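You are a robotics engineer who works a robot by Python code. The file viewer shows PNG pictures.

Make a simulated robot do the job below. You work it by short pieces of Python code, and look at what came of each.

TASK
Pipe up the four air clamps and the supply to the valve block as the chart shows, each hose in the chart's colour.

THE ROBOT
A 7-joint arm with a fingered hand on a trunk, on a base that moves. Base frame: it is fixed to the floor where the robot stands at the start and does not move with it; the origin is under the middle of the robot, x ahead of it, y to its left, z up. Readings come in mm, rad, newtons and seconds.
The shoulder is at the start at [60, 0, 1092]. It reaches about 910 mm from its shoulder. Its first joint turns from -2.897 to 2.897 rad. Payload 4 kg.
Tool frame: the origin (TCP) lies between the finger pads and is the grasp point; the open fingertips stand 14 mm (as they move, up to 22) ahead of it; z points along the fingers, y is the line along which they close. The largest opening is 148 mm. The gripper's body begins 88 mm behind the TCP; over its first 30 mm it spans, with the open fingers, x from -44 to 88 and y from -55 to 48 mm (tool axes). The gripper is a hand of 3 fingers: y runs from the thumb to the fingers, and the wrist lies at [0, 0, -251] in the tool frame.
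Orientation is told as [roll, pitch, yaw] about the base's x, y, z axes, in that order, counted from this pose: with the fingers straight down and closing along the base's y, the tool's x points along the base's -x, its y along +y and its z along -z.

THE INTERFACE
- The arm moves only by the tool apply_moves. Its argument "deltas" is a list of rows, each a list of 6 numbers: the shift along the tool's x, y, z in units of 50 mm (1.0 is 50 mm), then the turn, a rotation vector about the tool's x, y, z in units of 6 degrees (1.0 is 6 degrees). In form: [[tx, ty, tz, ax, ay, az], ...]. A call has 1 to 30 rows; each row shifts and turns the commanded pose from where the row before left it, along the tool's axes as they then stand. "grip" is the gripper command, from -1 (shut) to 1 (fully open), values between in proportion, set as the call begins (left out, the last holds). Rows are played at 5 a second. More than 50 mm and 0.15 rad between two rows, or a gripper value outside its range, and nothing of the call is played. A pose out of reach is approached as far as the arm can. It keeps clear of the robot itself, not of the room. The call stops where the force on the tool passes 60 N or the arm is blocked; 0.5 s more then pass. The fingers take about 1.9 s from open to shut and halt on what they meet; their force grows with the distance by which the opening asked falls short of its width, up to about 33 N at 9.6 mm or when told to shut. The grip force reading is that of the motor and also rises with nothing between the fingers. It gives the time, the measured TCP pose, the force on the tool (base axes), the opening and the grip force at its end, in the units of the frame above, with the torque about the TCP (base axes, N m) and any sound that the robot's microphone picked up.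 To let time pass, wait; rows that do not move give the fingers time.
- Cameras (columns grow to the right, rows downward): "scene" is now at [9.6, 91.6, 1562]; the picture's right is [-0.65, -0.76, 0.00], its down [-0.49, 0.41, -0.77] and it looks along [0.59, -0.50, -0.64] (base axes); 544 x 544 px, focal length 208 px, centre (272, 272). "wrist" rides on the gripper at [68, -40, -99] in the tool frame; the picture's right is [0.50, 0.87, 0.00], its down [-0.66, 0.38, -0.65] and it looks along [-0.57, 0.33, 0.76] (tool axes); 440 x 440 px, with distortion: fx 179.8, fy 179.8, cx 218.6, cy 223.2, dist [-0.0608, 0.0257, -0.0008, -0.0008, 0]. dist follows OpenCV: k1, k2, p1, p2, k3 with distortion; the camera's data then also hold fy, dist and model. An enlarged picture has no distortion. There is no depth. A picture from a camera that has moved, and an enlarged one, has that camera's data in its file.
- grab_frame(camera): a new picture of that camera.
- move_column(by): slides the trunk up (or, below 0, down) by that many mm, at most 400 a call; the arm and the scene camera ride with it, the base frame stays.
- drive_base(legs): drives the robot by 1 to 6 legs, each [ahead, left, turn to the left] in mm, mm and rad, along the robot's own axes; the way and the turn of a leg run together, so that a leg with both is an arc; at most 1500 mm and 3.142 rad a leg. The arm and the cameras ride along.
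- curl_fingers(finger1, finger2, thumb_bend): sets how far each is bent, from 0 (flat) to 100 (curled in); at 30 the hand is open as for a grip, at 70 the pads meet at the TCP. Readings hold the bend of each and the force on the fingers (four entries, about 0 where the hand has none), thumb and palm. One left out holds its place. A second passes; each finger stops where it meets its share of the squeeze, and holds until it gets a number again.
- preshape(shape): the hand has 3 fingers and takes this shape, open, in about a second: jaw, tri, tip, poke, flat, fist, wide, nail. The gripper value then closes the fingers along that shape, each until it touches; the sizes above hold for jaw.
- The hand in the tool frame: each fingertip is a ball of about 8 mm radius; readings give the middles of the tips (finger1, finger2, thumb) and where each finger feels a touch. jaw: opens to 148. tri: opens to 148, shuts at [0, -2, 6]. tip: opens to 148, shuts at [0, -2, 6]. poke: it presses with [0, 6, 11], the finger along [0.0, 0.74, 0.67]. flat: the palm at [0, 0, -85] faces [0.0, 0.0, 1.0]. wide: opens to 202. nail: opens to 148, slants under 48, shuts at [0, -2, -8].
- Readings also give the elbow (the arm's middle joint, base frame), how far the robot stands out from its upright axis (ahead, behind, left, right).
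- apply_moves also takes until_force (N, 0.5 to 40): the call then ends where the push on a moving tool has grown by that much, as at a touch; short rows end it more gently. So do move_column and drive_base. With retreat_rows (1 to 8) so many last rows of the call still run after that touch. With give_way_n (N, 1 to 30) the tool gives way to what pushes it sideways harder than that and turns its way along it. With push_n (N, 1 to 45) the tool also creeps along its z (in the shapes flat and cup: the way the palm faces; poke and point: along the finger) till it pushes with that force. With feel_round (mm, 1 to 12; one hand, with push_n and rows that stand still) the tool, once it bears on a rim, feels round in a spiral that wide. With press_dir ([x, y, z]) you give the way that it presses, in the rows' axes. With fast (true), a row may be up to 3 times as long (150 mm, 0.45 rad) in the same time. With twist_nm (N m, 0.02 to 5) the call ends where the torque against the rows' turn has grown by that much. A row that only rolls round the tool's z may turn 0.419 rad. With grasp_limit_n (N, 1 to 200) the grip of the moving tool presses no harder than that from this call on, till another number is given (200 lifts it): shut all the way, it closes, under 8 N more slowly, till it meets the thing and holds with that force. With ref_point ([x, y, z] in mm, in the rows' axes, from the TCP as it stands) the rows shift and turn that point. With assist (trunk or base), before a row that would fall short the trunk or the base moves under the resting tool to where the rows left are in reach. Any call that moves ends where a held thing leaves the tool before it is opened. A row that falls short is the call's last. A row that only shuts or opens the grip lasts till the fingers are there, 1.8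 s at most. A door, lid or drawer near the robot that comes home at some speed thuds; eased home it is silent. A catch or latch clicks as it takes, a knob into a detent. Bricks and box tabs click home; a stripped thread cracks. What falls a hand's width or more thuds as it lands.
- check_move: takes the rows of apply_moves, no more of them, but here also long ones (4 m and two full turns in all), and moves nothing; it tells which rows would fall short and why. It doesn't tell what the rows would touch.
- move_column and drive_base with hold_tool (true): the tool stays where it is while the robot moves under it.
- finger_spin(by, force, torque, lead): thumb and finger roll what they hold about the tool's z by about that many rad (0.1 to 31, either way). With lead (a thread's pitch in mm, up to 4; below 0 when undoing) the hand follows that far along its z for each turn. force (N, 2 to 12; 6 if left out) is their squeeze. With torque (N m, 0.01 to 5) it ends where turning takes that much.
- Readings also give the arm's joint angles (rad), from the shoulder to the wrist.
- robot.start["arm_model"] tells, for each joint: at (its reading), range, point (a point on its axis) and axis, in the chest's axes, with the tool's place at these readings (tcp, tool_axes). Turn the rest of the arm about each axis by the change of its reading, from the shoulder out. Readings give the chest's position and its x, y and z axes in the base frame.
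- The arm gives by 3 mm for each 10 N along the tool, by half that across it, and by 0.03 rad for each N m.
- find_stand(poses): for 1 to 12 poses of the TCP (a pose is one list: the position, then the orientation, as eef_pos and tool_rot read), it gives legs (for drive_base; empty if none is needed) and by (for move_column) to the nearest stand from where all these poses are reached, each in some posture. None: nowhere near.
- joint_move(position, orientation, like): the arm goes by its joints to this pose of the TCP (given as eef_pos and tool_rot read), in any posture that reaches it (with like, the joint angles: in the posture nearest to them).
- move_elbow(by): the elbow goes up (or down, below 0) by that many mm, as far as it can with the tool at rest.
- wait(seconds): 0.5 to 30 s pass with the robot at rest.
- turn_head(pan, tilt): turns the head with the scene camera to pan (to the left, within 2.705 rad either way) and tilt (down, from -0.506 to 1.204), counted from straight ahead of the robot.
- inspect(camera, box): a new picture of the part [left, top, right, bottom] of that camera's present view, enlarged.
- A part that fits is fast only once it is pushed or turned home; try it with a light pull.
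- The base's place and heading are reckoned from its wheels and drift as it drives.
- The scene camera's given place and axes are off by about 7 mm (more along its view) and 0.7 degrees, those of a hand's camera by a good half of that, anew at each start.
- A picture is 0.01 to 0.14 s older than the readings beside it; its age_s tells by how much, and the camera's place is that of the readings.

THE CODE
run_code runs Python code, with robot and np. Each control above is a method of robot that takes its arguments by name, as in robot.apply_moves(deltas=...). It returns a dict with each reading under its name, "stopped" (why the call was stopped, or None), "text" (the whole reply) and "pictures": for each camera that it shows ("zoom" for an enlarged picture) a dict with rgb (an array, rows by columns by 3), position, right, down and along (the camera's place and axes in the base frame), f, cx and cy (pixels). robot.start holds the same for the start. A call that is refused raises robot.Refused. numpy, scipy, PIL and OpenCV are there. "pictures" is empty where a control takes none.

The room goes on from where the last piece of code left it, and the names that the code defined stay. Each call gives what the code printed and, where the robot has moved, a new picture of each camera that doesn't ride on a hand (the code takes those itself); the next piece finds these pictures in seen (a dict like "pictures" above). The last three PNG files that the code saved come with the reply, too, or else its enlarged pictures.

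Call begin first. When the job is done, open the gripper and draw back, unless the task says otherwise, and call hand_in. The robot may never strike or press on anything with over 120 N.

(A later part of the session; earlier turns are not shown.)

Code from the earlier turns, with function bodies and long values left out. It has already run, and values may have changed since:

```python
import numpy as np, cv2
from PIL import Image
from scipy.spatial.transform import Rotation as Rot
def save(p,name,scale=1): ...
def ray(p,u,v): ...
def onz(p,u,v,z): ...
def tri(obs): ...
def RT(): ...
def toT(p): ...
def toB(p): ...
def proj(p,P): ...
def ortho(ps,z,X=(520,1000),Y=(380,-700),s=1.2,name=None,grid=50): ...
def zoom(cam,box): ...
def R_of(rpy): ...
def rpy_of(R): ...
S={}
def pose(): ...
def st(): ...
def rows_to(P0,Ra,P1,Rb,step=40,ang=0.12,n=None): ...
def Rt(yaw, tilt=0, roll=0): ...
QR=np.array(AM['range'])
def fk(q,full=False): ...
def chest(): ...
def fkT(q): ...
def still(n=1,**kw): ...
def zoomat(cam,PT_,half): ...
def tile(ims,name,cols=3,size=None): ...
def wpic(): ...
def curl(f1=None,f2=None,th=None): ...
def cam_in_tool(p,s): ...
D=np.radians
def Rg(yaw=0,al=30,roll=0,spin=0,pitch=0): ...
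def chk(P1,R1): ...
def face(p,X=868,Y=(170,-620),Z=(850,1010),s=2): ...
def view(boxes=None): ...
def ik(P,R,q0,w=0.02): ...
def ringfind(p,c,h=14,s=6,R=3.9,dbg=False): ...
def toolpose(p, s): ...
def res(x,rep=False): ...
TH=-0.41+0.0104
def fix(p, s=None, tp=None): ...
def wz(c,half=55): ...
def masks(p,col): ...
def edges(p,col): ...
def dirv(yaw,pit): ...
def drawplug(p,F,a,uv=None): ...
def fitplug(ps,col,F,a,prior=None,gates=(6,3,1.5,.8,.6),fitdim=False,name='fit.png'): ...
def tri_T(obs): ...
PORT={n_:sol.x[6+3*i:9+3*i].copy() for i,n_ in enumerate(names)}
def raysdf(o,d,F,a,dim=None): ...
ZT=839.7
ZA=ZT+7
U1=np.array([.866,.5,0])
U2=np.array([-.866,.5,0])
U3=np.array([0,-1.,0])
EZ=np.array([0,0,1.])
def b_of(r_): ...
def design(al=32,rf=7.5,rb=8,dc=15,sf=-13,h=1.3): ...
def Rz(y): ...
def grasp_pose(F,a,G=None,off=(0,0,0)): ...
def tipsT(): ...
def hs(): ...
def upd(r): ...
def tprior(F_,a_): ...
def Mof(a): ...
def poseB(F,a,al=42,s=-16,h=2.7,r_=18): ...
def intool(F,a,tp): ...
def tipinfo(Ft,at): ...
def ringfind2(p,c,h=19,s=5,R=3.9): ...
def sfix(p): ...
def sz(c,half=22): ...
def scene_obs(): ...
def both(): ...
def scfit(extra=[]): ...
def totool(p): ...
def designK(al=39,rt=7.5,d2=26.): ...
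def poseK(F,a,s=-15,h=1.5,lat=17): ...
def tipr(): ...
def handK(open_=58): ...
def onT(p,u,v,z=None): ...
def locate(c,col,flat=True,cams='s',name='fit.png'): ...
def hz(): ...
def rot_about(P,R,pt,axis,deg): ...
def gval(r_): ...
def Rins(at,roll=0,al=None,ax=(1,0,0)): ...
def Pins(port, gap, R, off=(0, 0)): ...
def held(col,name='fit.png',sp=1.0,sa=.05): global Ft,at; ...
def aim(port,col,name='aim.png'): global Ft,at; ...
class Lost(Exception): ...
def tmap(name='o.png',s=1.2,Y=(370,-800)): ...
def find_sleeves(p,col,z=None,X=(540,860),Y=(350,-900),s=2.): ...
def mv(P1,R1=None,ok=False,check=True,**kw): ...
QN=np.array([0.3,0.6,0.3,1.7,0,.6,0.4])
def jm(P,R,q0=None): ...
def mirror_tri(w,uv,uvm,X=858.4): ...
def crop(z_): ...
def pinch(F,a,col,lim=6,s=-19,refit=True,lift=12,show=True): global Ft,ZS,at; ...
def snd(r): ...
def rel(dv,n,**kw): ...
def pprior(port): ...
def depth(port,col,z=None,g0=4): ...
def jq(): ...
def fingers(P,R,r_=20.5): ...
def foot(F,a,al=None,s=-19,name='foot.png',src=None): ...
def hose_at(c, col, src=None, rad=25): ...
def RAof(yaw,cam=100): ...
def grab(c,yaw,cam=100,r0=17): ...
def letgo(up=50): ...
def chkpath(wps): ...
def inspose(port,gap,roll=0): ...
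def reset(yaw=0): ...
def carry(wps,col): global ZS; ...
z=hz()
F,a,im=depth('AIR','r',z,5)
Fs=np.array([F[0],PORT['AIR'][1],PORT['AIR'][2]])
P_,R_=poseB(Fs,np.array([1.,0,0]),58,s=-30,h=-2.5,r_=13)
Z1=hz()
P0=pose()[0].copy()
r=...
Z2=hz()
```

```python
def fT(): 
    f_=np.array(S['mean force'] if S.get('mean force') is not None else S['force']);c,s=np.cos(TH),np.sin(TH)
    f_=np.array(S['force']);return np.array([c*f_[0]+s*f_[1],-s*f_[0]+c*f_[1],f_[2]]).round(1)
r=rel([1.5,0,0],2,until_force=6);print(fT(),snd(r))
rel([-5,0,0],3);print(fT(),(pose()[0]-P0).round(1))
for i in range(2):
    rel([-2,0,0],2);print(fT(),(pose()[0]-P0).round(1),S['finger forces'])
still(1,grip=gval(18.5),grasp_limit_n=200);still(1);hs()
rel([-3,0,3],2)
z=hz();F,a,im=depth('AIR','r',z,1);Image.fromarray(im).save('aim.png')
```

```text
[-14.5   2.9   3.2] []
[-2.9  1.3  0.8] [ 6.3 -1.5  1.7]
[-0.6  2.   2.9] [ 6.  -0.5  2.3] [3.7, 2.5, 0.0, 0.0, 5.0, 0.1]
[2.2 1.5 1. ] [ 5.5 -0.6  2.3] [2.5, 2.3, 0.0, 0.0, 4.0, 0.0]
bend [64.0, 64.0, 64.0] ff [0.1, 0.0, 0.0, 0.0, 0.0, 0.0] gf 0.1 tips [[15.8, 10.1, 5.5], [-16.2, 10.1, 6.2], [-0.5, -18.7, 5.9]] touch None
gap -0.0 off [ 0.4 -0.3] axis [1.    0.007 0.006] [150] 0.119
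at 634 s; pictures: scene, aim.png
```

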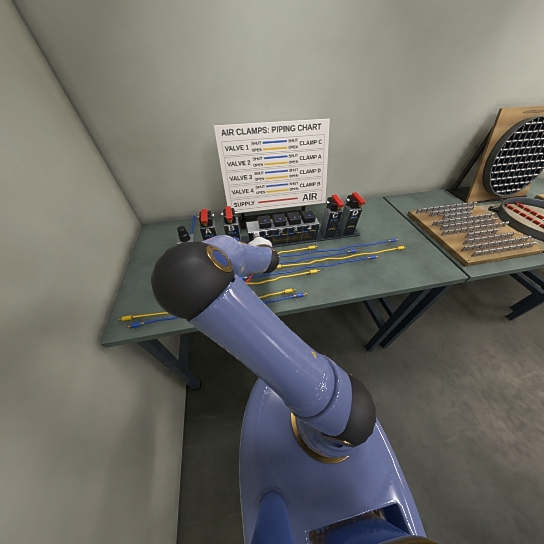

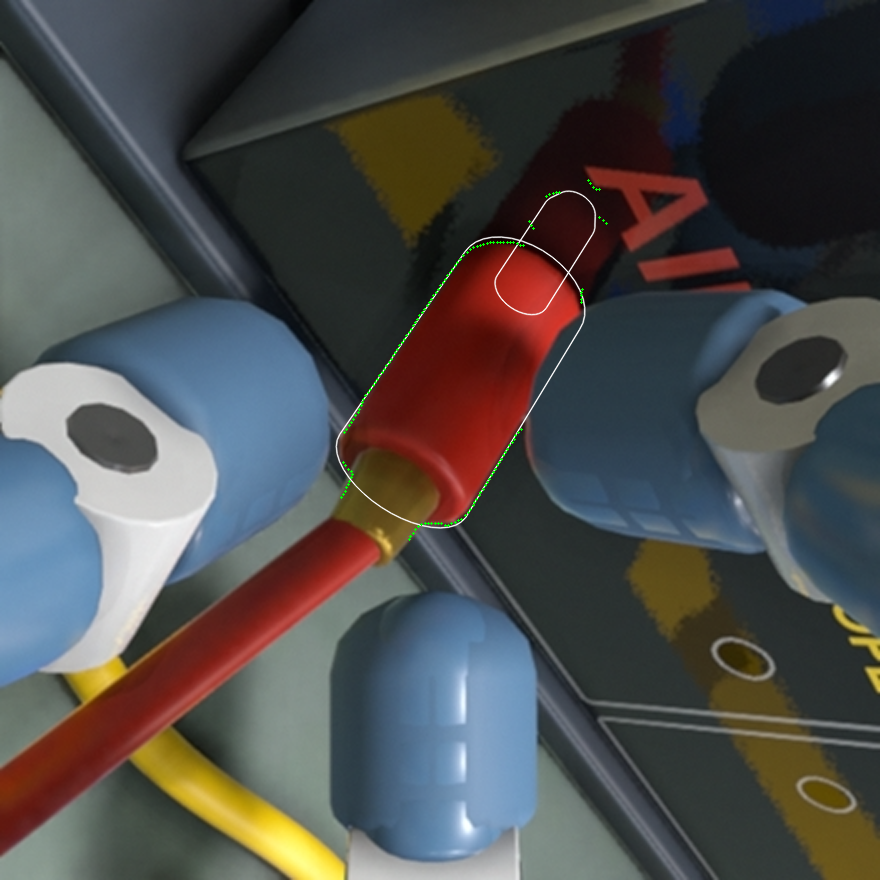

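```python
rel([-20,0,35],4)
print(chkpath([(np.array([760,-200,960.]),Rg(-15,45,0,-30)),(np.array([740,-640,980.]),Rg(-30,30,0,-30))]))
```

```text
every row is in reach
at 635 s; pictures: scene
```

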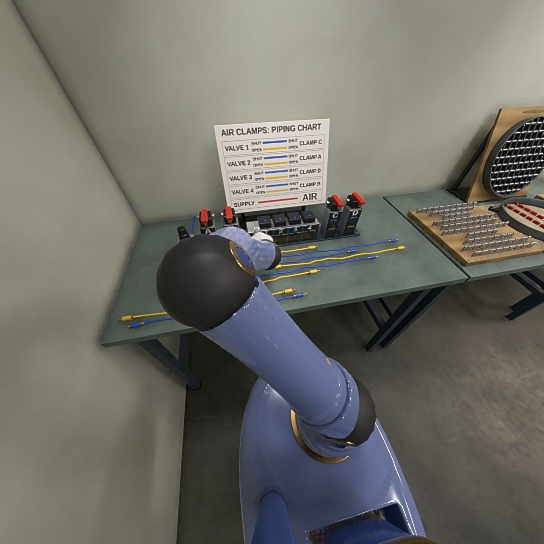

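```python
mv([760,-200,960.],Rg(-15,45,0,-30));mv([740,-640,980.],Rg(-30,30,0,-30));print(S['joint angles'],S['elbow'])
zs=tmap()
```

```text
[0.506, 0.543, -0.358, 1.388, 0.447, 0.771, 0.552] [257.8, -478.3, 1266.0]
at 639 s; pictures: scene, o.png
```

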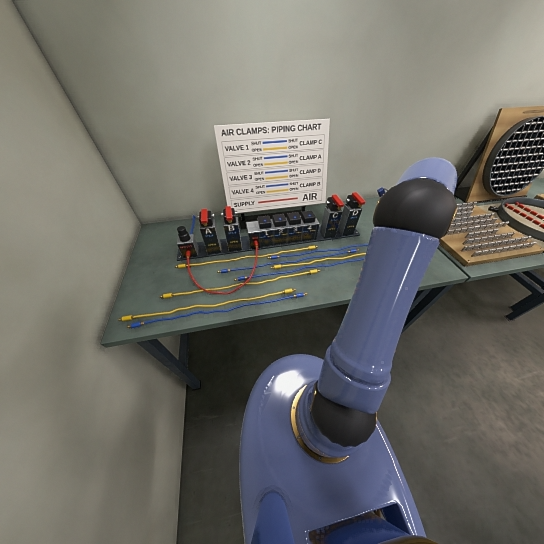

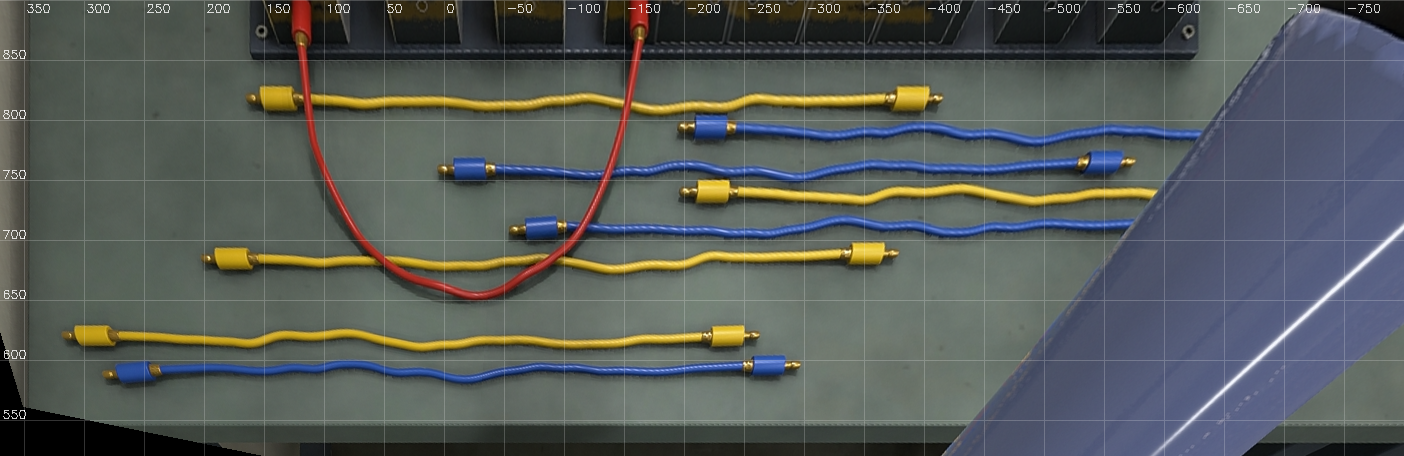

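```python
print(QN)
PK=(np.array([420,-780,1000.]),Rg(-60,10,0,-30))
print(chkpath([PK]))
for p in [(575,-360),(575,-850),(610,-380),(688,-290),(900,-870),(820,-340)]:
    for cam in (100,40,160):
        R=RAof(90,cam);q,e=ik(np.array([p[0],p[1],ZT+15]),R,QN);print(p,cam,q.round(2),np.round(e,2))
```

```text
[0.3 0.6 0.3 1.7 0.  0.6 0.4]
every row is in reach
(575, -360) 100 [ 0.6   0.21  0.23  2.19 -0.07  0.75 -0.31] 0.0
(575, -360) 40 [ 0.45  0.2   0.08  2.19 -0.02  0.75  0.69] 0.0
(575, -360) 160 [ 0.76  0.22  0.42  2.19 -0.13  0.76 -1.3 ] 0.0
(575, -850) 100 [ 1.11  1.3   0.18  0.22 -0.18  1.54 -1.07] 0.35
(575, -850) 40 [ 1.1   1.3   0.13  0.22 -0.13  1.54 -0.03] 0.35
(575, -850) 160 [ 1.12  1.31  0.25  0.22 -0.24  1.55 -2.11] 0.35
(610, -380) 100 [ 0.62  0.31  0.26  2.05 -0.11  0.8  -0.3 ] 0.0
(610, -380) 40 [ 0.45  0.3   0.06  2.05 -0.02  0.8   0.67] 0.0
(610, -380) 160 [ 0.82  0.34  0.5   2.05 -0.22  0.81 -1.25] 0.0
(688, -290) 100 [ 0.39  0.44  0.32  1.85 -0.17  0.88  0.01] 0.0
(688, -290) 40 [ 0.21  0.43  0.09  1.85 -0.05  0.87  0.95] 0.0
(688, -290) 160 [ 0.58  0.48  0.56  1.85 -0.32  0.9  -0.92] 0.0
(900, -870) 100 [ 0.79  1.35  0.11  0.22 -0.12  1.16 -0.76] 1.97
(900, -870) 40 [ 0.78  1.35  0.05  0.22 -0.05  1.16  0.28] 1.97
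(900, -870) 160 [ 0.82  1.36  0.44  0.22 -0.45  1.17 -1.77] 1.97
(820, -340) 100 [ 0.33  0.83  0.26  1.16 -0.21  1.18 -0.07] 0.0
(820, -340) 40 [ 0.23  0.82  0.06  1.16 -0.05  1.17  0.89] 0.0
(820, -340) 160 [ 0.43  0.85  0.44  1.16 -0.36  1.2  -1.04] 0.0
at 639 s; pictures: scene
```

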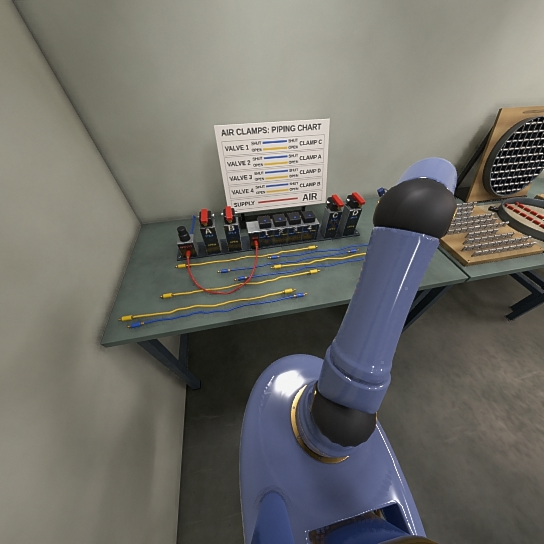

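```python
def park():
    P,R=pose()
    if P[2]<950: mv([min(P[0],790),P[1],960])
    mv(*PK)
def tmap(name='o.png',s=1.1,Y=(350,-920)):
    zs_=[sfix(zoom('scene',b)) for b in([100,200,240,340],[230,200,370,340],[340,180,480,320])]
    ortho(zs_,ZA-3,(520,900),Y,s,name);return zs_
def tow(c,col,wps,src=None,cam=100,lift=14,r0=17,drop=True):
    c,yw=hose_at(np.array(c,float),col,src=src);print('hose',c.round(1),round(yw,1))
    P,R=pose();RA=RAof(yw,cam)
    if P[2]<930: mv([P[0],P[1],940])
    mv([c[0],c[1],950],RA)
    RA=grab(c,yw,cam,r0);z0=pose()[0][2]
    if S['grasp_force']<2: raise Lost('no hose in hand')
    mv(pose()[0]+[0,0,lift],step=7,ok=True)
    for w in wps:
        Rw=Rot.from_euler('z',D(w[2] if len(w)>2 else 0)).as_matrix()@RA
        r=mv([w[0],w[1],z0+(w[3] if len(w)>3 else lift)],Rw,step=22,ok=True);print(w,fT(),S['grasp_force'],r['stopped'])
        if r['stopped']: break
    if drop:
        P=pose()[0];mv([P[0],P[1],z0+3],step=6,ok=True);letgo(60)
tow((686,-270),'y',[(640,-420,-12),(590,-560,-10),(574,-780,0)],src=zs)
park();zs=tmap()
```

```text
hose [ 686.1 -270.2] 92.3
STOP stopped in row 8: the force on the tool changed by as much as was asked; the commanded pose now lies on the row's line, as far along as the tool got
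down [ 1.1 -0.1 -0.2]
bend [70.0, 70.0, 70.0] ff [0.0, 0.0, 0.1, 0.0, 0.0, 0.0] gf 5.7 tips [[4.8, 4.0, 6.1], [-4.2, 3.9, 6.5], [0.6, -8.2, 7.3]] touch None
(640, -420, -12) [ 0.4  0.6 -0.1] 5.6 None
(590, -560, -10) [0.6 0.4 0.1] 6.2 None
(574, -780, 0) [ 0.2 -0.6 -1. ] 6.1 None
Traceback (most recent call last):
  File "code95", line 23, in <module>
    park();zs=tmap()
    ~~~~^^
  File "code95", line 3, in park
    if P[2]<950: mv([min(P[0],790),P[1],960])
                 ~~^^^^^^^^^^^^^^^^^^^^^^^^^^
  File "code54", line 5, in mv
    if not t.startswith('every'): raise Lost('reach: '+t)
                                  ^^^^^^^^^^^^^^^^^^^^^^^
Lost: reach: would fall short: row 1 (row 1: the arm is stretched; short by 29.0 mm and 0.0 rad; the last pose is in reach with the trunk moved by 50.0 mm; with assist the robot looks for a place from which the rows are in reach)
at 660 s; pictures: scene
```

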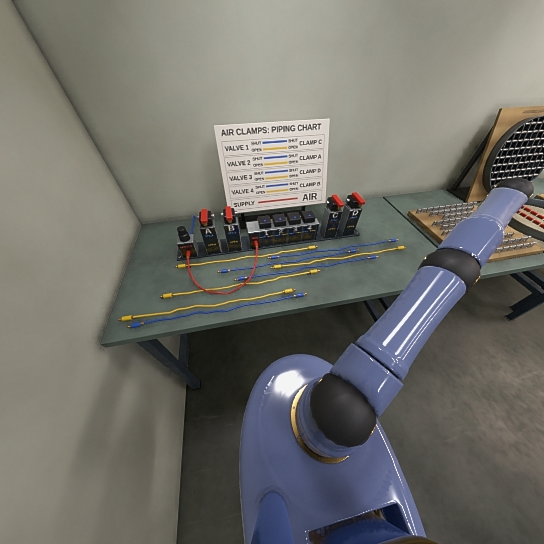

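```python
print(pose()[0],S['joint angles'],S['chest position'])
mv([520,-740,930]);mv(*PK);print(S['joint angles'],S['chest position'])
zs=tmap()
```

```text
[ 571.75  -780.121  918.5  ] [1.014, 1.103, -0.12, 0.408, 0.099, 1.63, -1.098] [84.6, -285.6, 994.7]
[0.974, 0.613, -0.555, 1.162, 0.386, 1.293, 0.597] [86.2, -286.0, 994.7]
at 665 s; pictures: scene, o.png
```

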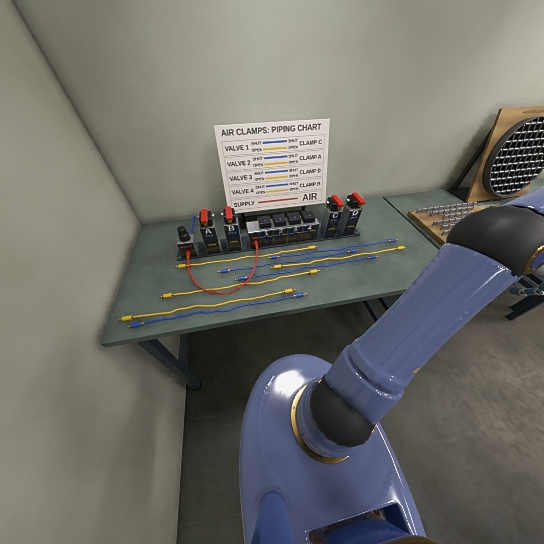

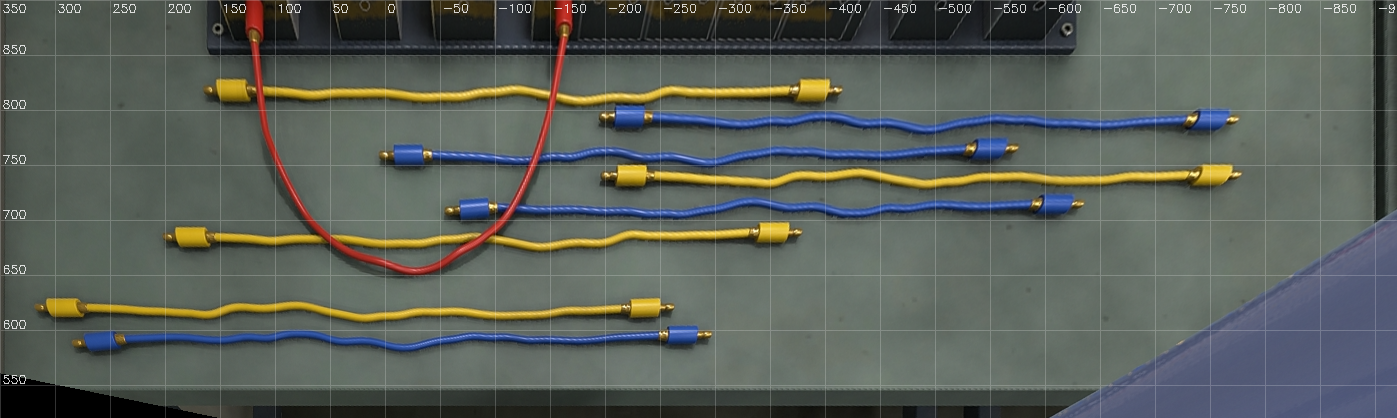

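```python
def grab(c,yaw,cam=100,r0=17,lim=6,up=0.0):
    RA=RAof(yaw,cam);n_=np.array([-np.sin(D(yaw)),np.cos(D(yaw)),0]);lat=np.array([RA@U@n_ for U in(U1,U2,U3)]);sg=np.sign(lat[np.abs(lat).argmax()])
    PA=np.array([c[0],c[1],ZT+15.3])-n_*sg*3
    still(1,grip=gval(r0),grasp_limit_n=200);mv(PA+[0,0,50],RA);mv(PA+[0,0,14],RA)
    r=mv(PA+[0,0,-5],RA,step=2.5,until_force=2.5);print('down',(pose()[0]-PA).round(1),S.get('touch'),fT())
    global ZS
    ZS=[hz()]
    if up: mv(pose()[0]+[0,0,up],RA,n=1)
    still(1,grip=-1,grasp_limit_n=lim);still(2);hs();print(fT(),(pose()[0]-PA).round(1));ZS.append(hz());return RA
c,yw=hose_at(np.array([688,-305.]),'y',src=zs,rad=18);print(c,yw)
mv([c[0],c[1],960],RAof(yw,100))
RA=grab(c,yw)
mv(pose()[0]+[0,0,12],step=6,ok=True);hs();ZS.append(hz())
tile([z['rgb'] for z in ZS],'t.png',3,440)
```

```text
[ 687.259 -305.071] 93.41797996393694
STOP stopped in row 8: the force on the tool changed by as much as was asked; the commanded pose now lies on the row's line, as far along as the tool got
down [-0.6  0.3  0.9] [[16.3, 4.1, 15.2], [-14.7, 5.8, 15.9], None] [-0.3 -0.1  1.4]
bend [69.0, 69.0, 70.0] ff [0.0, 0.0, 0.0, 0.1, 3.2, 0.0] gf 6.2 tips [[6.7, 5.9, 6.9], [-7.0, 5.2, 7.0], [-0.2, -11.0, 7.4]] touch [None, None, [1.1, -12.2, 15.8]]
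[-1.3 -0.5  3.7] [-0.7  0.   2.2]
bend [70.0, 70.0, 70.0] ff [0.0, 0.0, 0.0, 0.1, 0.0, 0.0] gf 5.8 tips [[5.9, 6.1, 5.8], [-6.9, 5.7, 7.6], [0.2, -10.3, 6.7]] touch None
at 675 s; pictures: scene, t.png
```

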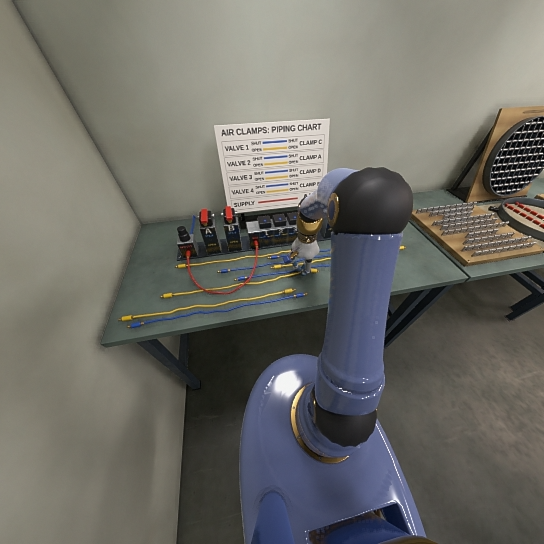

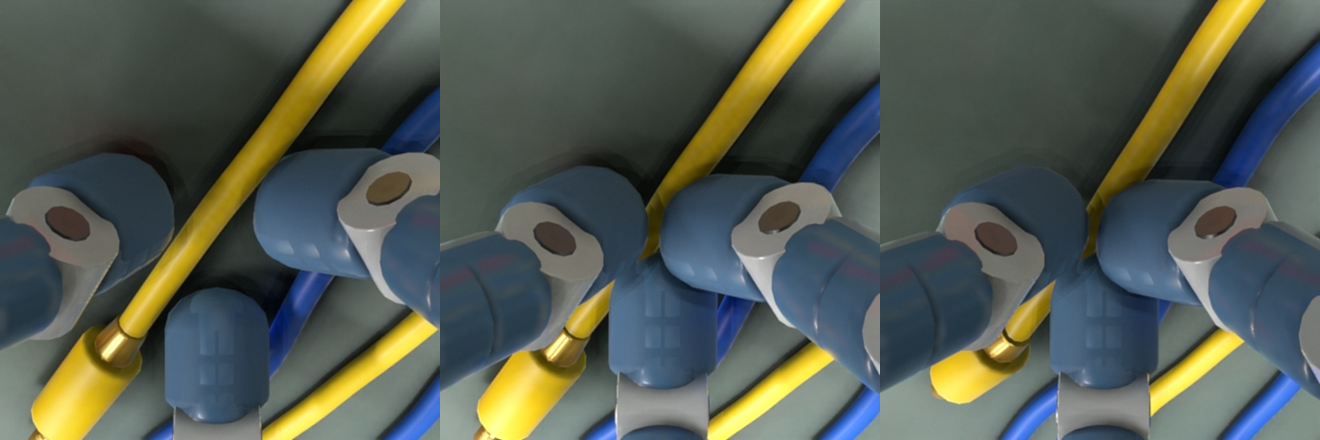

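```python
z0=ZT+16;ZS=[]
for w in [(640,-420,-12),(590,-560,-10),(576,-775,0)]:
    Rw=Rot.from_euler('z',D(w[2])).as_matrix()@RA
    r=mv([w[0],w[1],z0+10],Rw,step=22,ok=True);print(w,fT(),S['grasp_force'],S['fingertips'],r['stopped']);ZS.append(hz())
tile([z['rgb'] for z in ZS],'t.png',3,440)
```

```text
(640, -420, -12) [ 0.1 -0.1 -0.3] 5.4 [[5.9, 6.1, 5.8], [-6.9, 5.7, 7.6], [0.2, -10.3, 6.7]] None
(590, -560, -10) [-0.4 -0.4 -0.3] 3.3 [[5.9, 6.1, 5.8], [-6.9, 5.7, 7.6], [0.5, -11.7, 7.8]] None
(576, -775, 0) [-0.1 -0.2  0.1] 4.4 [[6.5, 4.9, 5.9], [-6.9, 5.7, 7.6], [0.5, -11.7, 7.8]] None
at 682 s; pictures: scene, t.png
```

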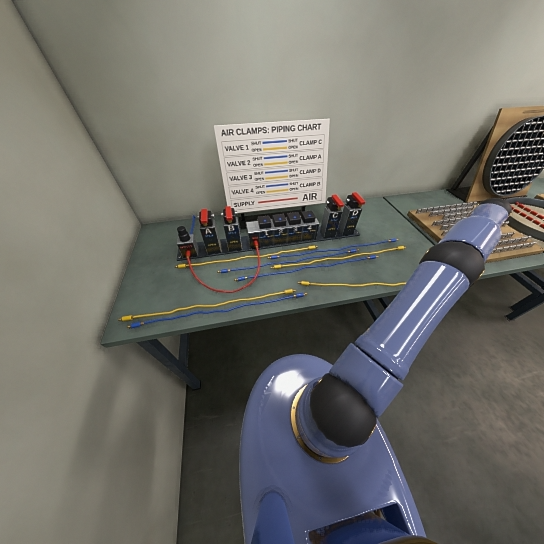

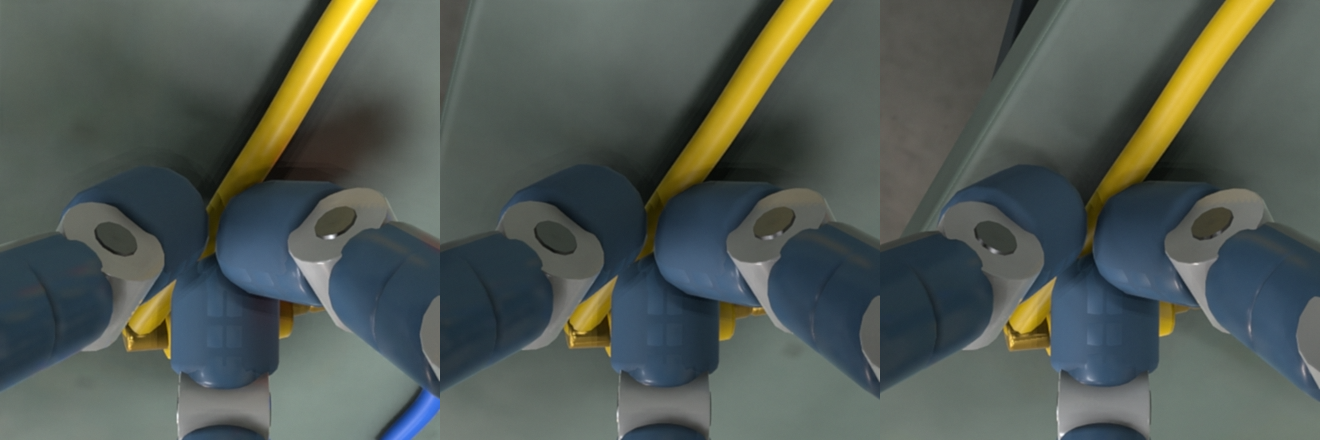

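```python
Rx=lambda a: Rot.from_euler('x',D(a)).as_matrix()
Rt=Rx(-22)@RA;print(Rt[:,2])
mv([578,-800,z0+10],Rt,step=15,ok=True);mv([578,-860,z0+10],Rt,step=15,ok=True);mv([572,-815,z0+8],Rt,step=15,ok=True);ZS=[hz()]
mv([572,-815,z0+4],Rt,ok=True);print(fT());letgo(50);ZS.append(hz())
mv(*PK);zs=tmap()
```

```text
[ 0.    -0.375 -0.927]
[0.4 0.1 0. ]
at 694 s; pictures: scene, o.png
```

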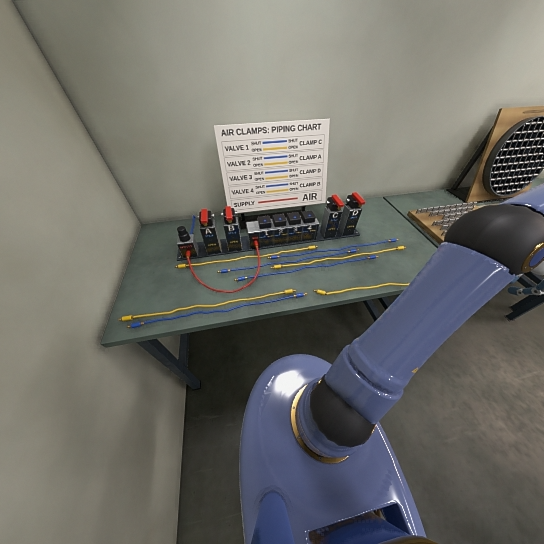

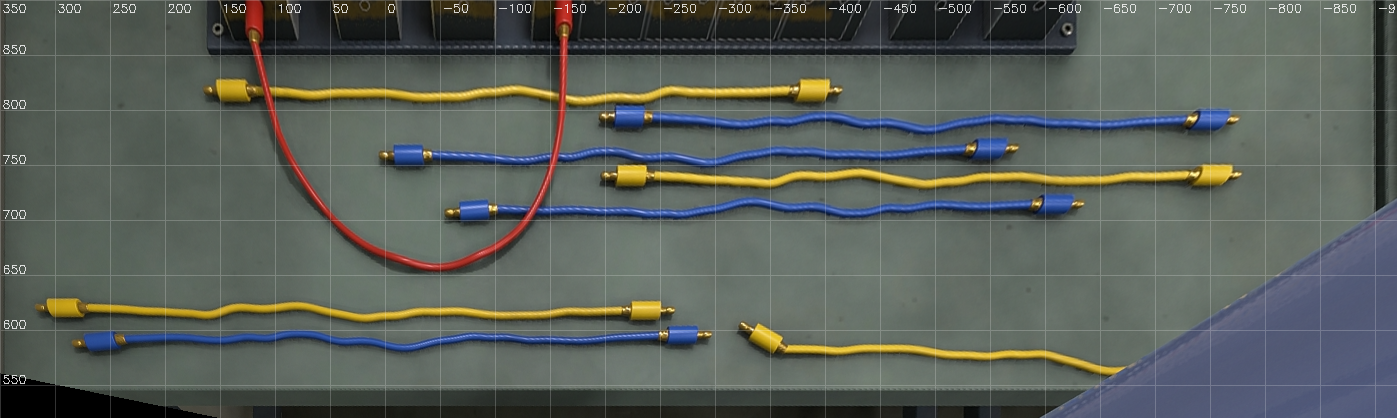

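```python
PK=(np.array([340,-740,1000.]),Rg(-70,10,0,-30))
def dry(port,r_,roll=0,s0=45,s1=18,h=3.0,al=53):
    R=Rg(0,al,roll,-30);still(1,grip=gval(r_),grasp_limit_n=200)
    Pof=lambda d:PORT[port]+Rx(roll)@np.array([-d,0,h])-R@(-r_/2*U1+6*EZ)
    mv(Pof(s0)+[0,0,30],R);mv(Pof(s0),R,step=5,until_force=2.5)
    for d in np.arange(s0-9,s1-.1,-2.0):
        r=mv(Pof(d),R,step=2,until_force=2)
        print(d,(tipsT()-PORT[port])[1:].round(1).tolist(),S['finger forces'],S.get('touch'),fT())
        if r['stopped'] or max(S['finger forces'])>1: break
    z=hz();mv(Pof(s0),R,step=5);return z
mv([700,-400,980],Rg(-20,35,0,-30));mv([760,-190,940],Rg(0,53,0,-30));print(S['joint angles'])
z=dry('1S',14.5);tile([z['rgb']],'t.png',1,700)
```

```text
[-1.269, 0.386, -1.283, 2.325, -0.714, -0.332, 2.04]
36.0 [[-37.4, -14.8, 2.6], [-36.8, 10.9, 2.6]] [0.0, 0.0, 0.0, 0.1, 0.0, 0.1] None [-0.2 -0.5  0.3]
34.0 [[-35.0, -11.2, 3.8], [-34.4, 14.5, 3.7]] [0.0, 0.0, 0.1, 0.0, 0.1, 0.0] None [-1.2  0.5  0.4]
32.0 [[-32.0, -13.9, 2.8], [-31.5, 11.8, 2.7]] [0.0, 0.1, 0.1, 0.1, 0.0, 0.1] None [-0.1 -0.   0.5]
30.0 [[-30.3, -11.0, 2.3], [-29.8, 14.7, 2.2]] [0.0, 0.0, 0.0, 0.0, 0.0, 0.0] None [-0.1 -0.9  0.2]
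28.0 [[-28.7, -14.0, 2.6], [-28.1, 11.7, 2.7]] [0.1, 0.0, 0.0, 0.0, 0.0, 0.0] None [ 0.8 -0.3 -0.3]
26.0 [[-26.3, -11.0, 3.0], [-25.7, 14.7, 2.9]] [0.1, 0.0, 0.0, 0.1, 0.0, 0.1] None [-0.2 -0.6  0. ]
24.0 [[-24.4, -14.7, 2.5], [-23.9, 11.0, 2.4]] [0.0, 0.0, 0.0, 0.1, 0.0, 0.0] None [ 0.   0.  -1.1]
22.0 [[-22.6, -13.6, 4.7], [-22.0, 12.1, 4.6]] [0.0, 0.1, 0.1, 0.0, 0.0, 0.0] None [ 0.3 -0.1  0.6]
STOP stopped in row 2: the force on the tool changed by as much as was asked; the commanded pose now lies on the row's line, as far along as the tool got
20.0 [[-20.6, -11.8, 2.8], [-20.0, 12.9, 3.3]] [1.0, 0.0, 0.0, 0.0, 0.8, 0.1] [[15.9, 9.0, 11.8], None, [2.2, -24.8, 1.9]] [-1.2  0.3  0.6]
at 711 s; pictures: scene, t.png
```

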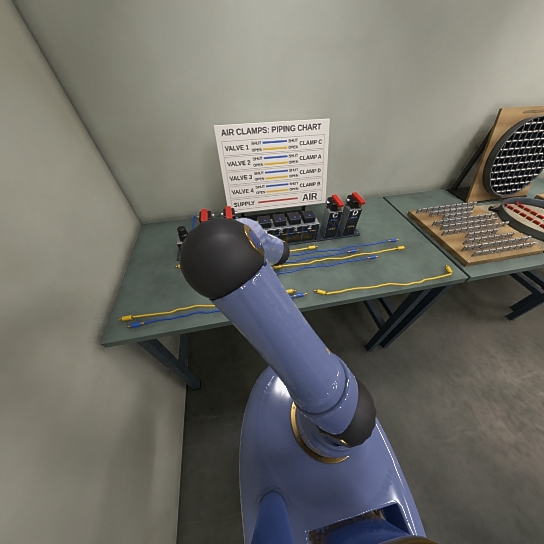

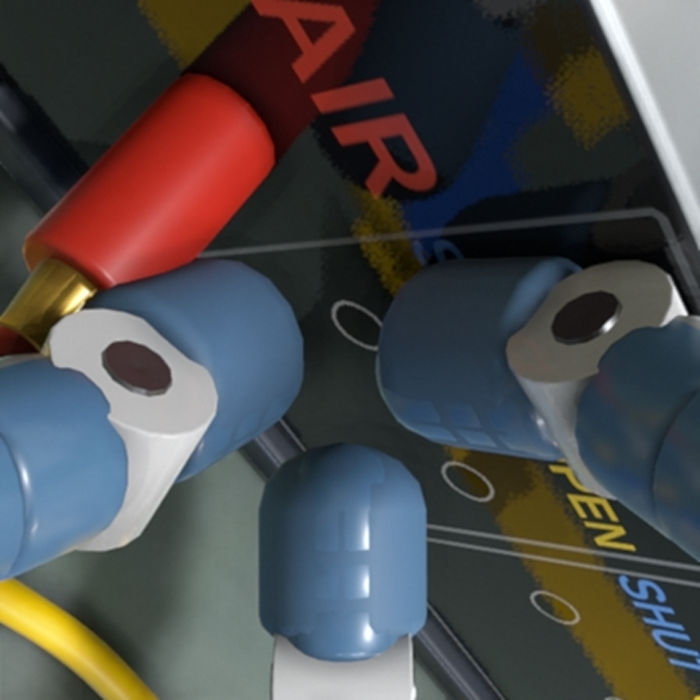

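```python
SH=np.array([193.,-229.])
def outR(p,R,rmax=655):
    d=np.array(p[:2],float)-SH;r_=np.linalg.norm(d)
    if r_<=rmax:return R
    t=np.arcsin(min((r_-rmax)/251,.85));d/=r_
    return Rot.from_rotvec(np.array([d[1],-d[0],0])*t).as_matrix()@R
def tow(c,col,wps,src=None,cam=100,lift=10,r0=17,drop=True,rad=16,yw=None):
    global RA,ZS
    if yw is None: c,yw=hose_at(np.array(c,float),col,src=src,rad=rad)
    print('hose',np.round(c,1),round(yw,1))
    P,R=pose();RA=RAof(yw,cam)
    if P[2]<930: mv([P[0]-(25 if P[0]>790 else 0),P[1],935])
    mv([min(c[0],790),c[1],935],outR(c,RA,640))
    RA=grab(c,yw,cam,r0);z0=ZT+16
    mv(pose()[0]+[0,0,lift],step=6,ok=True);ZS=ZS[1:]+[hz()]
    for w in wps:
        Rw=outR(w,Rot.from_euler('z',D(w[2] if len(w)>2 else 0)).as_matrix()@RA)
        r=mv([w[0],w[1],z0+(w[3] if len(w)>3 else lift)],Rw,step=20,ok=True);print(w,fT(),S['grasp_force'],r['stopped'])
        if r['stopped']: break
    ZS.append(hz())
    if drop:
        P=pose()[0];mv([P[0],P[1],z0+4],step=6,ok=True);still(1,grip=gval(16),grasp_limit_n=200);still(1)
        P=pose()[0]+[0,0,60];d=P[:2]-SH;P[:2]-=d/np.linalg.norm(d)*10*(np.linalg.norm(d)>640);mv(P,step=20,ok=True)
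    tile([z['rgb'] for z in ZS],'t.png',3,300)
def park():
    P,R=pose()
    if P[2]<905: mv([min(P[0],790),P[1],935])
    mv(*PK)
mv([740,-250,960],Rg(0,40,0,-30))
tow((713,-566),'b',[(660,-680,-15),(622,-790,-10),(618,-850,0)],src=zs)
park();zs=tmap()
```

```text
hose [ 713.8 -566. ] 92.4
STOP stopped in row 8: the force on the tool changed by as much as was asked; the commanded pose now lies on the row's line, as far along as the tool got
down [0.3 0.1 0.1] [[13.9, 6.9, 15.1], [-12.5, 8.4, 14.4], None] [0.2 0.7 1.3]
bend [67.0, 68.0, 70.0] ff [2.4, 0.2, 0.0, 0.1, 0.2, 0.1] gf 6.2 tips [[10.1, 7.7, 6.7], [-9.2, 6.1, 6.9], [-0.3, -10.1, 7.1]] touch [[10.3, 3.9, 14.6], None, None]
[1.7 0.4 2.3] [-1.4  1.   1.6]
(660, -680, -15) [-0.1 -0.  -0.2] 5.8 None
(622, -790, -10) [ 0.  -0.3 -0.3] 6.5 None
(618, -850, 0) [0.  0.2 1. ] 5.8 None
Traceback (most recent call last):
  File "code101", line 31, in <module>
    park();zs=tmap()
    ~~~~^^
  File "code101", line 28, in park
    mv(*PK)
    ~~^^^^^
  File "code54", line 5, in mv
    if not t.startswith('every'): raise Lost('reach: '+t)
                                  ^^^^^^^^^^^^^^^^^^^^^^^
Lost: reach: would fall short: row 11, 12 (row 11: joint 7 at its end (1 is at the shoulder); short by 13.0 mm and 0.105 rad; another posture of the arm reaches the last pose; with assist the robot looks for a place from which the rows are in reach)
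at 730 s; pictures: scene, t.png
```

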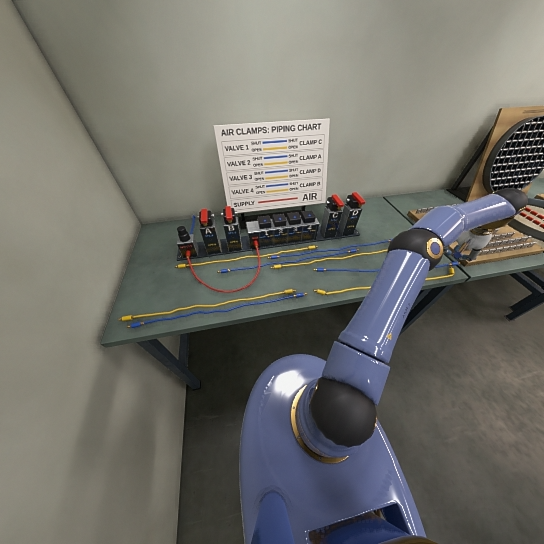

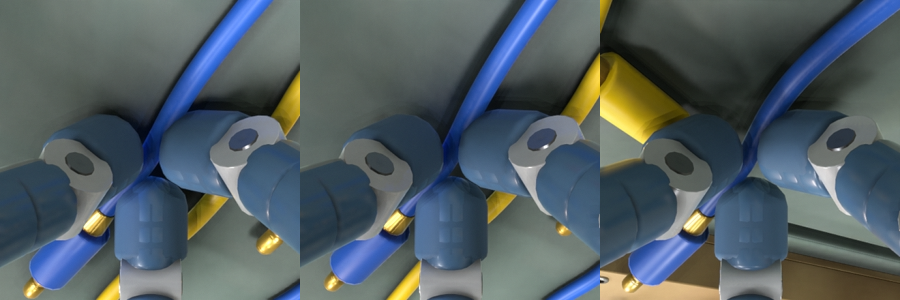

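```python
print(pose()[0],S['joint angles'],S['elbow'])
q,e=ik(PK[0],PK[1],QN);print(q.round(2),e)
print(chkpath([(np.array([560,-760,960.]),Rg(-50,15,0,-30))]))
print(QR)
```

```text
[ 613.061 -844.523  920.5  ] [0.696, 1.098, -1.042, 0.805, -2.11, -1.197, 1.71] [252.1, -599.8, 1130.1]
[ 1.16  0.38 -0.34  1.48  0.18  1.14  0.74] 0.0002048939717587203
would fall short: row 4, 5 (row 4: joint 7 at its end (1 is at the shoulder); short by 3.0 mm and 0.052 rad; another posture of the arm reaches the last pose; with assist the robot looks for a place from which the rows are in reach)
[[-2.862  2.862]
 [-1.466  2.059]
 [-2.566  2.566]
 [ 0.035  2.566]
 [-2.862  2.862]
 [-2.007  2.007]
 [-3.002  3.002]]
at 730 s; pictures: scene
```

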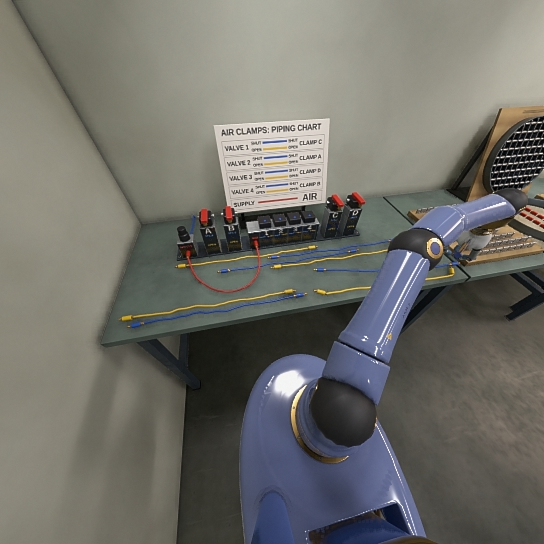

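```python
mv([540,-720,1000]);print(S['joint angles'])
jm(np.array([450,-700,1040.]),Rg(-60,20,0,-30))
mv(*PK);print(S['joint angles'])
zs=tmap(Y=(350,-1020),s=1.0)
```

```text
[0.251, 0.642, -1.225, 1.527, -2.306, -1.065, 1.517]
jm [ 0.94  0.21 -0.3   1.62  0.14  0.99  0.81] [0.916, 0.209, -0.328, 1.613, 0.15, 0.991, 0.808] None
[1.103, 0.384, -0.421, 1.477, 0.222, 1.152, 0.714]
at 736 s; pictures: scene, o.png
```

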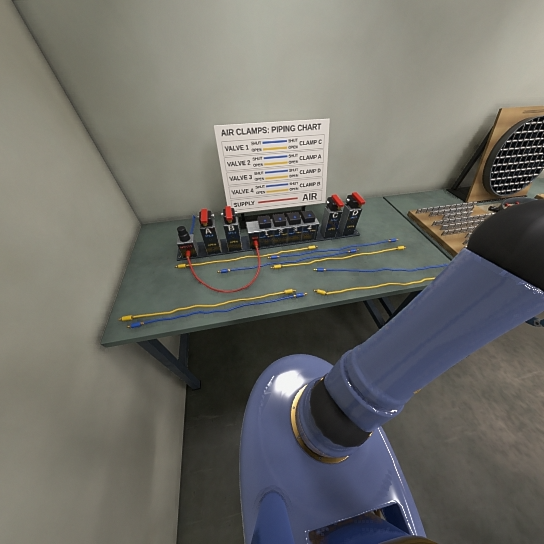

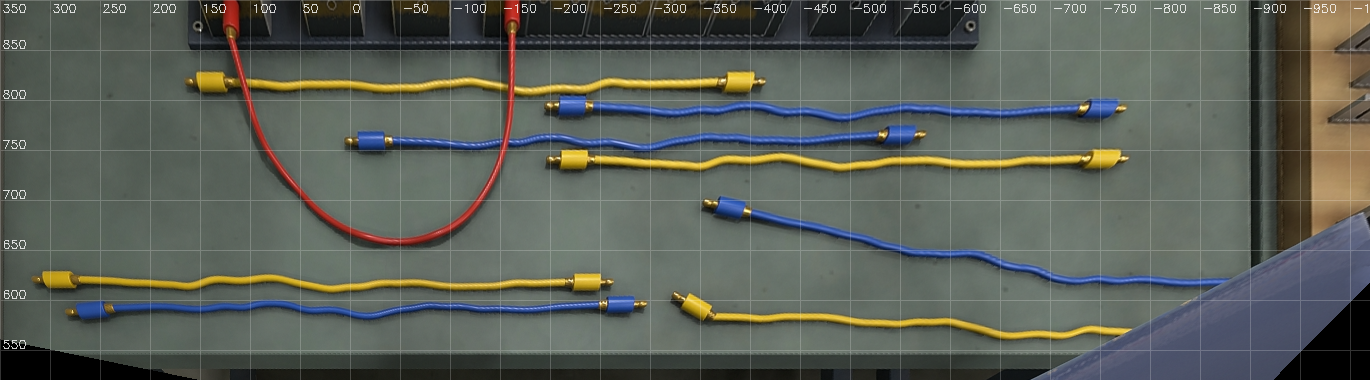

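```python
tow((682,-422),'b',[(640,-410,10),(616,-385,15),(614,-362,15)],src=zs)
park();zs=tmap(Y=(350,-950),s=1.0)
```

```text
hose [ 682.4 -421.9] 75.5
STOP stopped in row 8: the force on the tool changed by as much as was asked; the commanded pose now lies on the row's line, as far along as the tool got
down [ 0.6 -0.8 -0.6] None [-0.2 -0.2  1. ]
bend [69.0, 70.0, 70.0] ff [0.1, 0.0, 0.0, 0.0, 3.2, 0.0] gf 5.2 tips [[7.0, 5.4, 7.5], [-5.4, 5.8, 6.2], [0.5, -9.8, 7.1]] touch [None, None, [1.2, -11.8, 16.1]]
[-0.9 -0.   3.1] [ 0.4 -0.7  0.4]
(640, -410, 10) [ 0.5  0.1 -0.3] 6.6 None
(616, -385, 15) [ 0.2 -0.6  0.2] 6.3 None
(614, -362, 15) [-0.3  0.3  0. ] 3.1 None
at 757 s; pictures: scene, t.png, o.png
```

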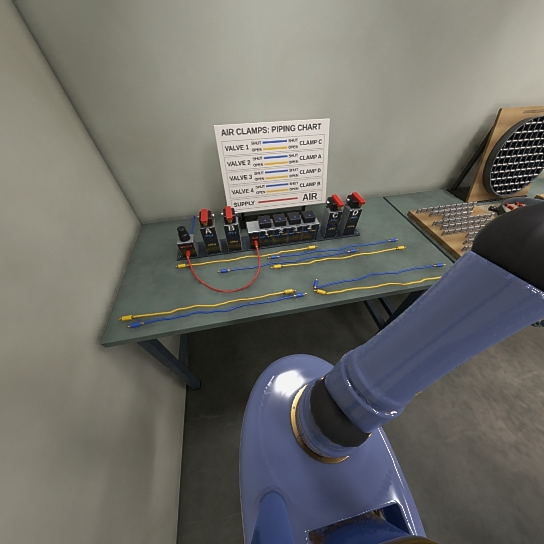

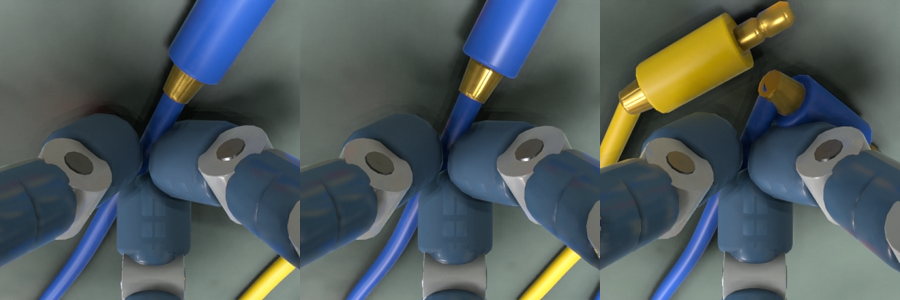

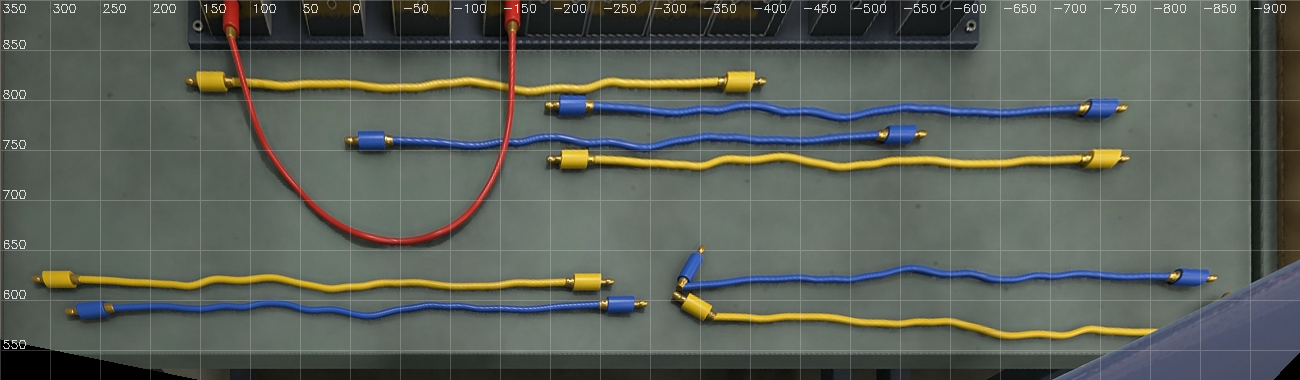

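```python
p=sfix(zoom('scene',[230,185,370,275]))
ys=np.arange(-100,-640,-.4);zz=np.arange(1060,830,-.4)
G=np.stack([np.full((len(zz),len(ys)),858.3),*np.meshgrid(ys,zz)],-1)
uv=proj(p,toB(G)).astype(np.float32);o=cv2.remap(np.asarray(p['rgb']).astype(np.uint8),uv[...,0],uv[...,1],cv2.INTER_CUBIC)
for z_ in range(840,1060,20):
    r_=int((1060-z_)/.4);cv2.line(o,(0,r_),(25,r_),(255,255,255),1);cv2.putText(o,str(z_),(28,r_+4),0,.45,(255,255,255),1)
for y_ in range(-150,-640,-50):
    c_=int((-100-y_)/.4);cv2.putText(o,str(y_),(c_-15,570),0,.45,(255,255,255),1)
Image.fromarray(o).save('t.png')
```

```text
at 757 s; pictures: t.png
```

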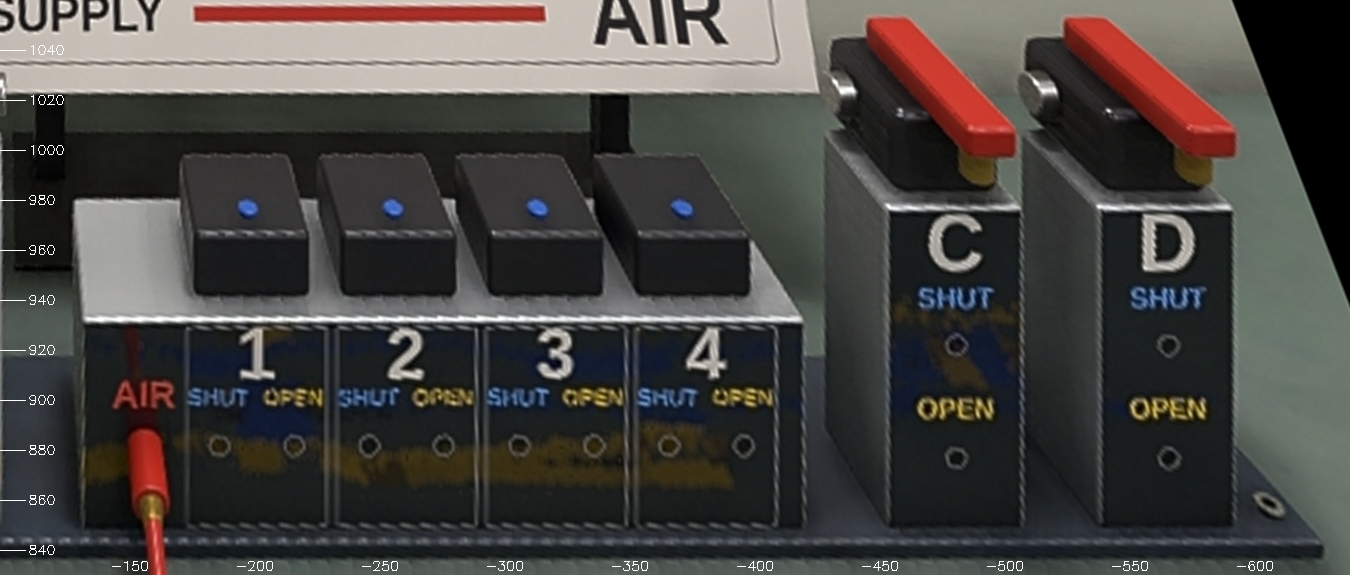

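```python
tow((738,-635),'y',[(720,-720,-5),(655,-760,-10),(645,-745,-5)],src=zs)
park();zs=tmap(Y=(350,-950),s=1.0)
```

```text
hose [ 736.7 -635. ] 90.6
STOP stopped in row 7: the force on the tool changed by as much as was asked; the commanded pose now lies on the row's line, as far along as the tool got
down [ 0.3 -0.9  1. ] [[10.8, 11.2, 14.9], None, [1.1, -18.3, 14.4]] [ 1.  -0.4  0.6]
bend [70.0, 68.0, 70.0] ff [0.0, 1.5, 0.0, 0.0, 0.0, 0.0] gf 6.1 tips [[6.2, 4.2, 7.2], [-9.2, 4.7, 7.8], [0.3, -8.1, 7.9]] touch [None, [-8.9, 4.2, 16.9], None]
[-0.5 -0.4  3.9] [-0.   0.5  1.8]
(720, -720, -5) [ 0.4 -0.2  0.7] 6.4 None
(655, -760, -10) [-0.1  0.1  0.4] 6.2 None
(645, -745, -5) [ 0.2 -0.3 -0.7] 6.0 None
at 779 s; pictures: scene, t.png, o.png
```

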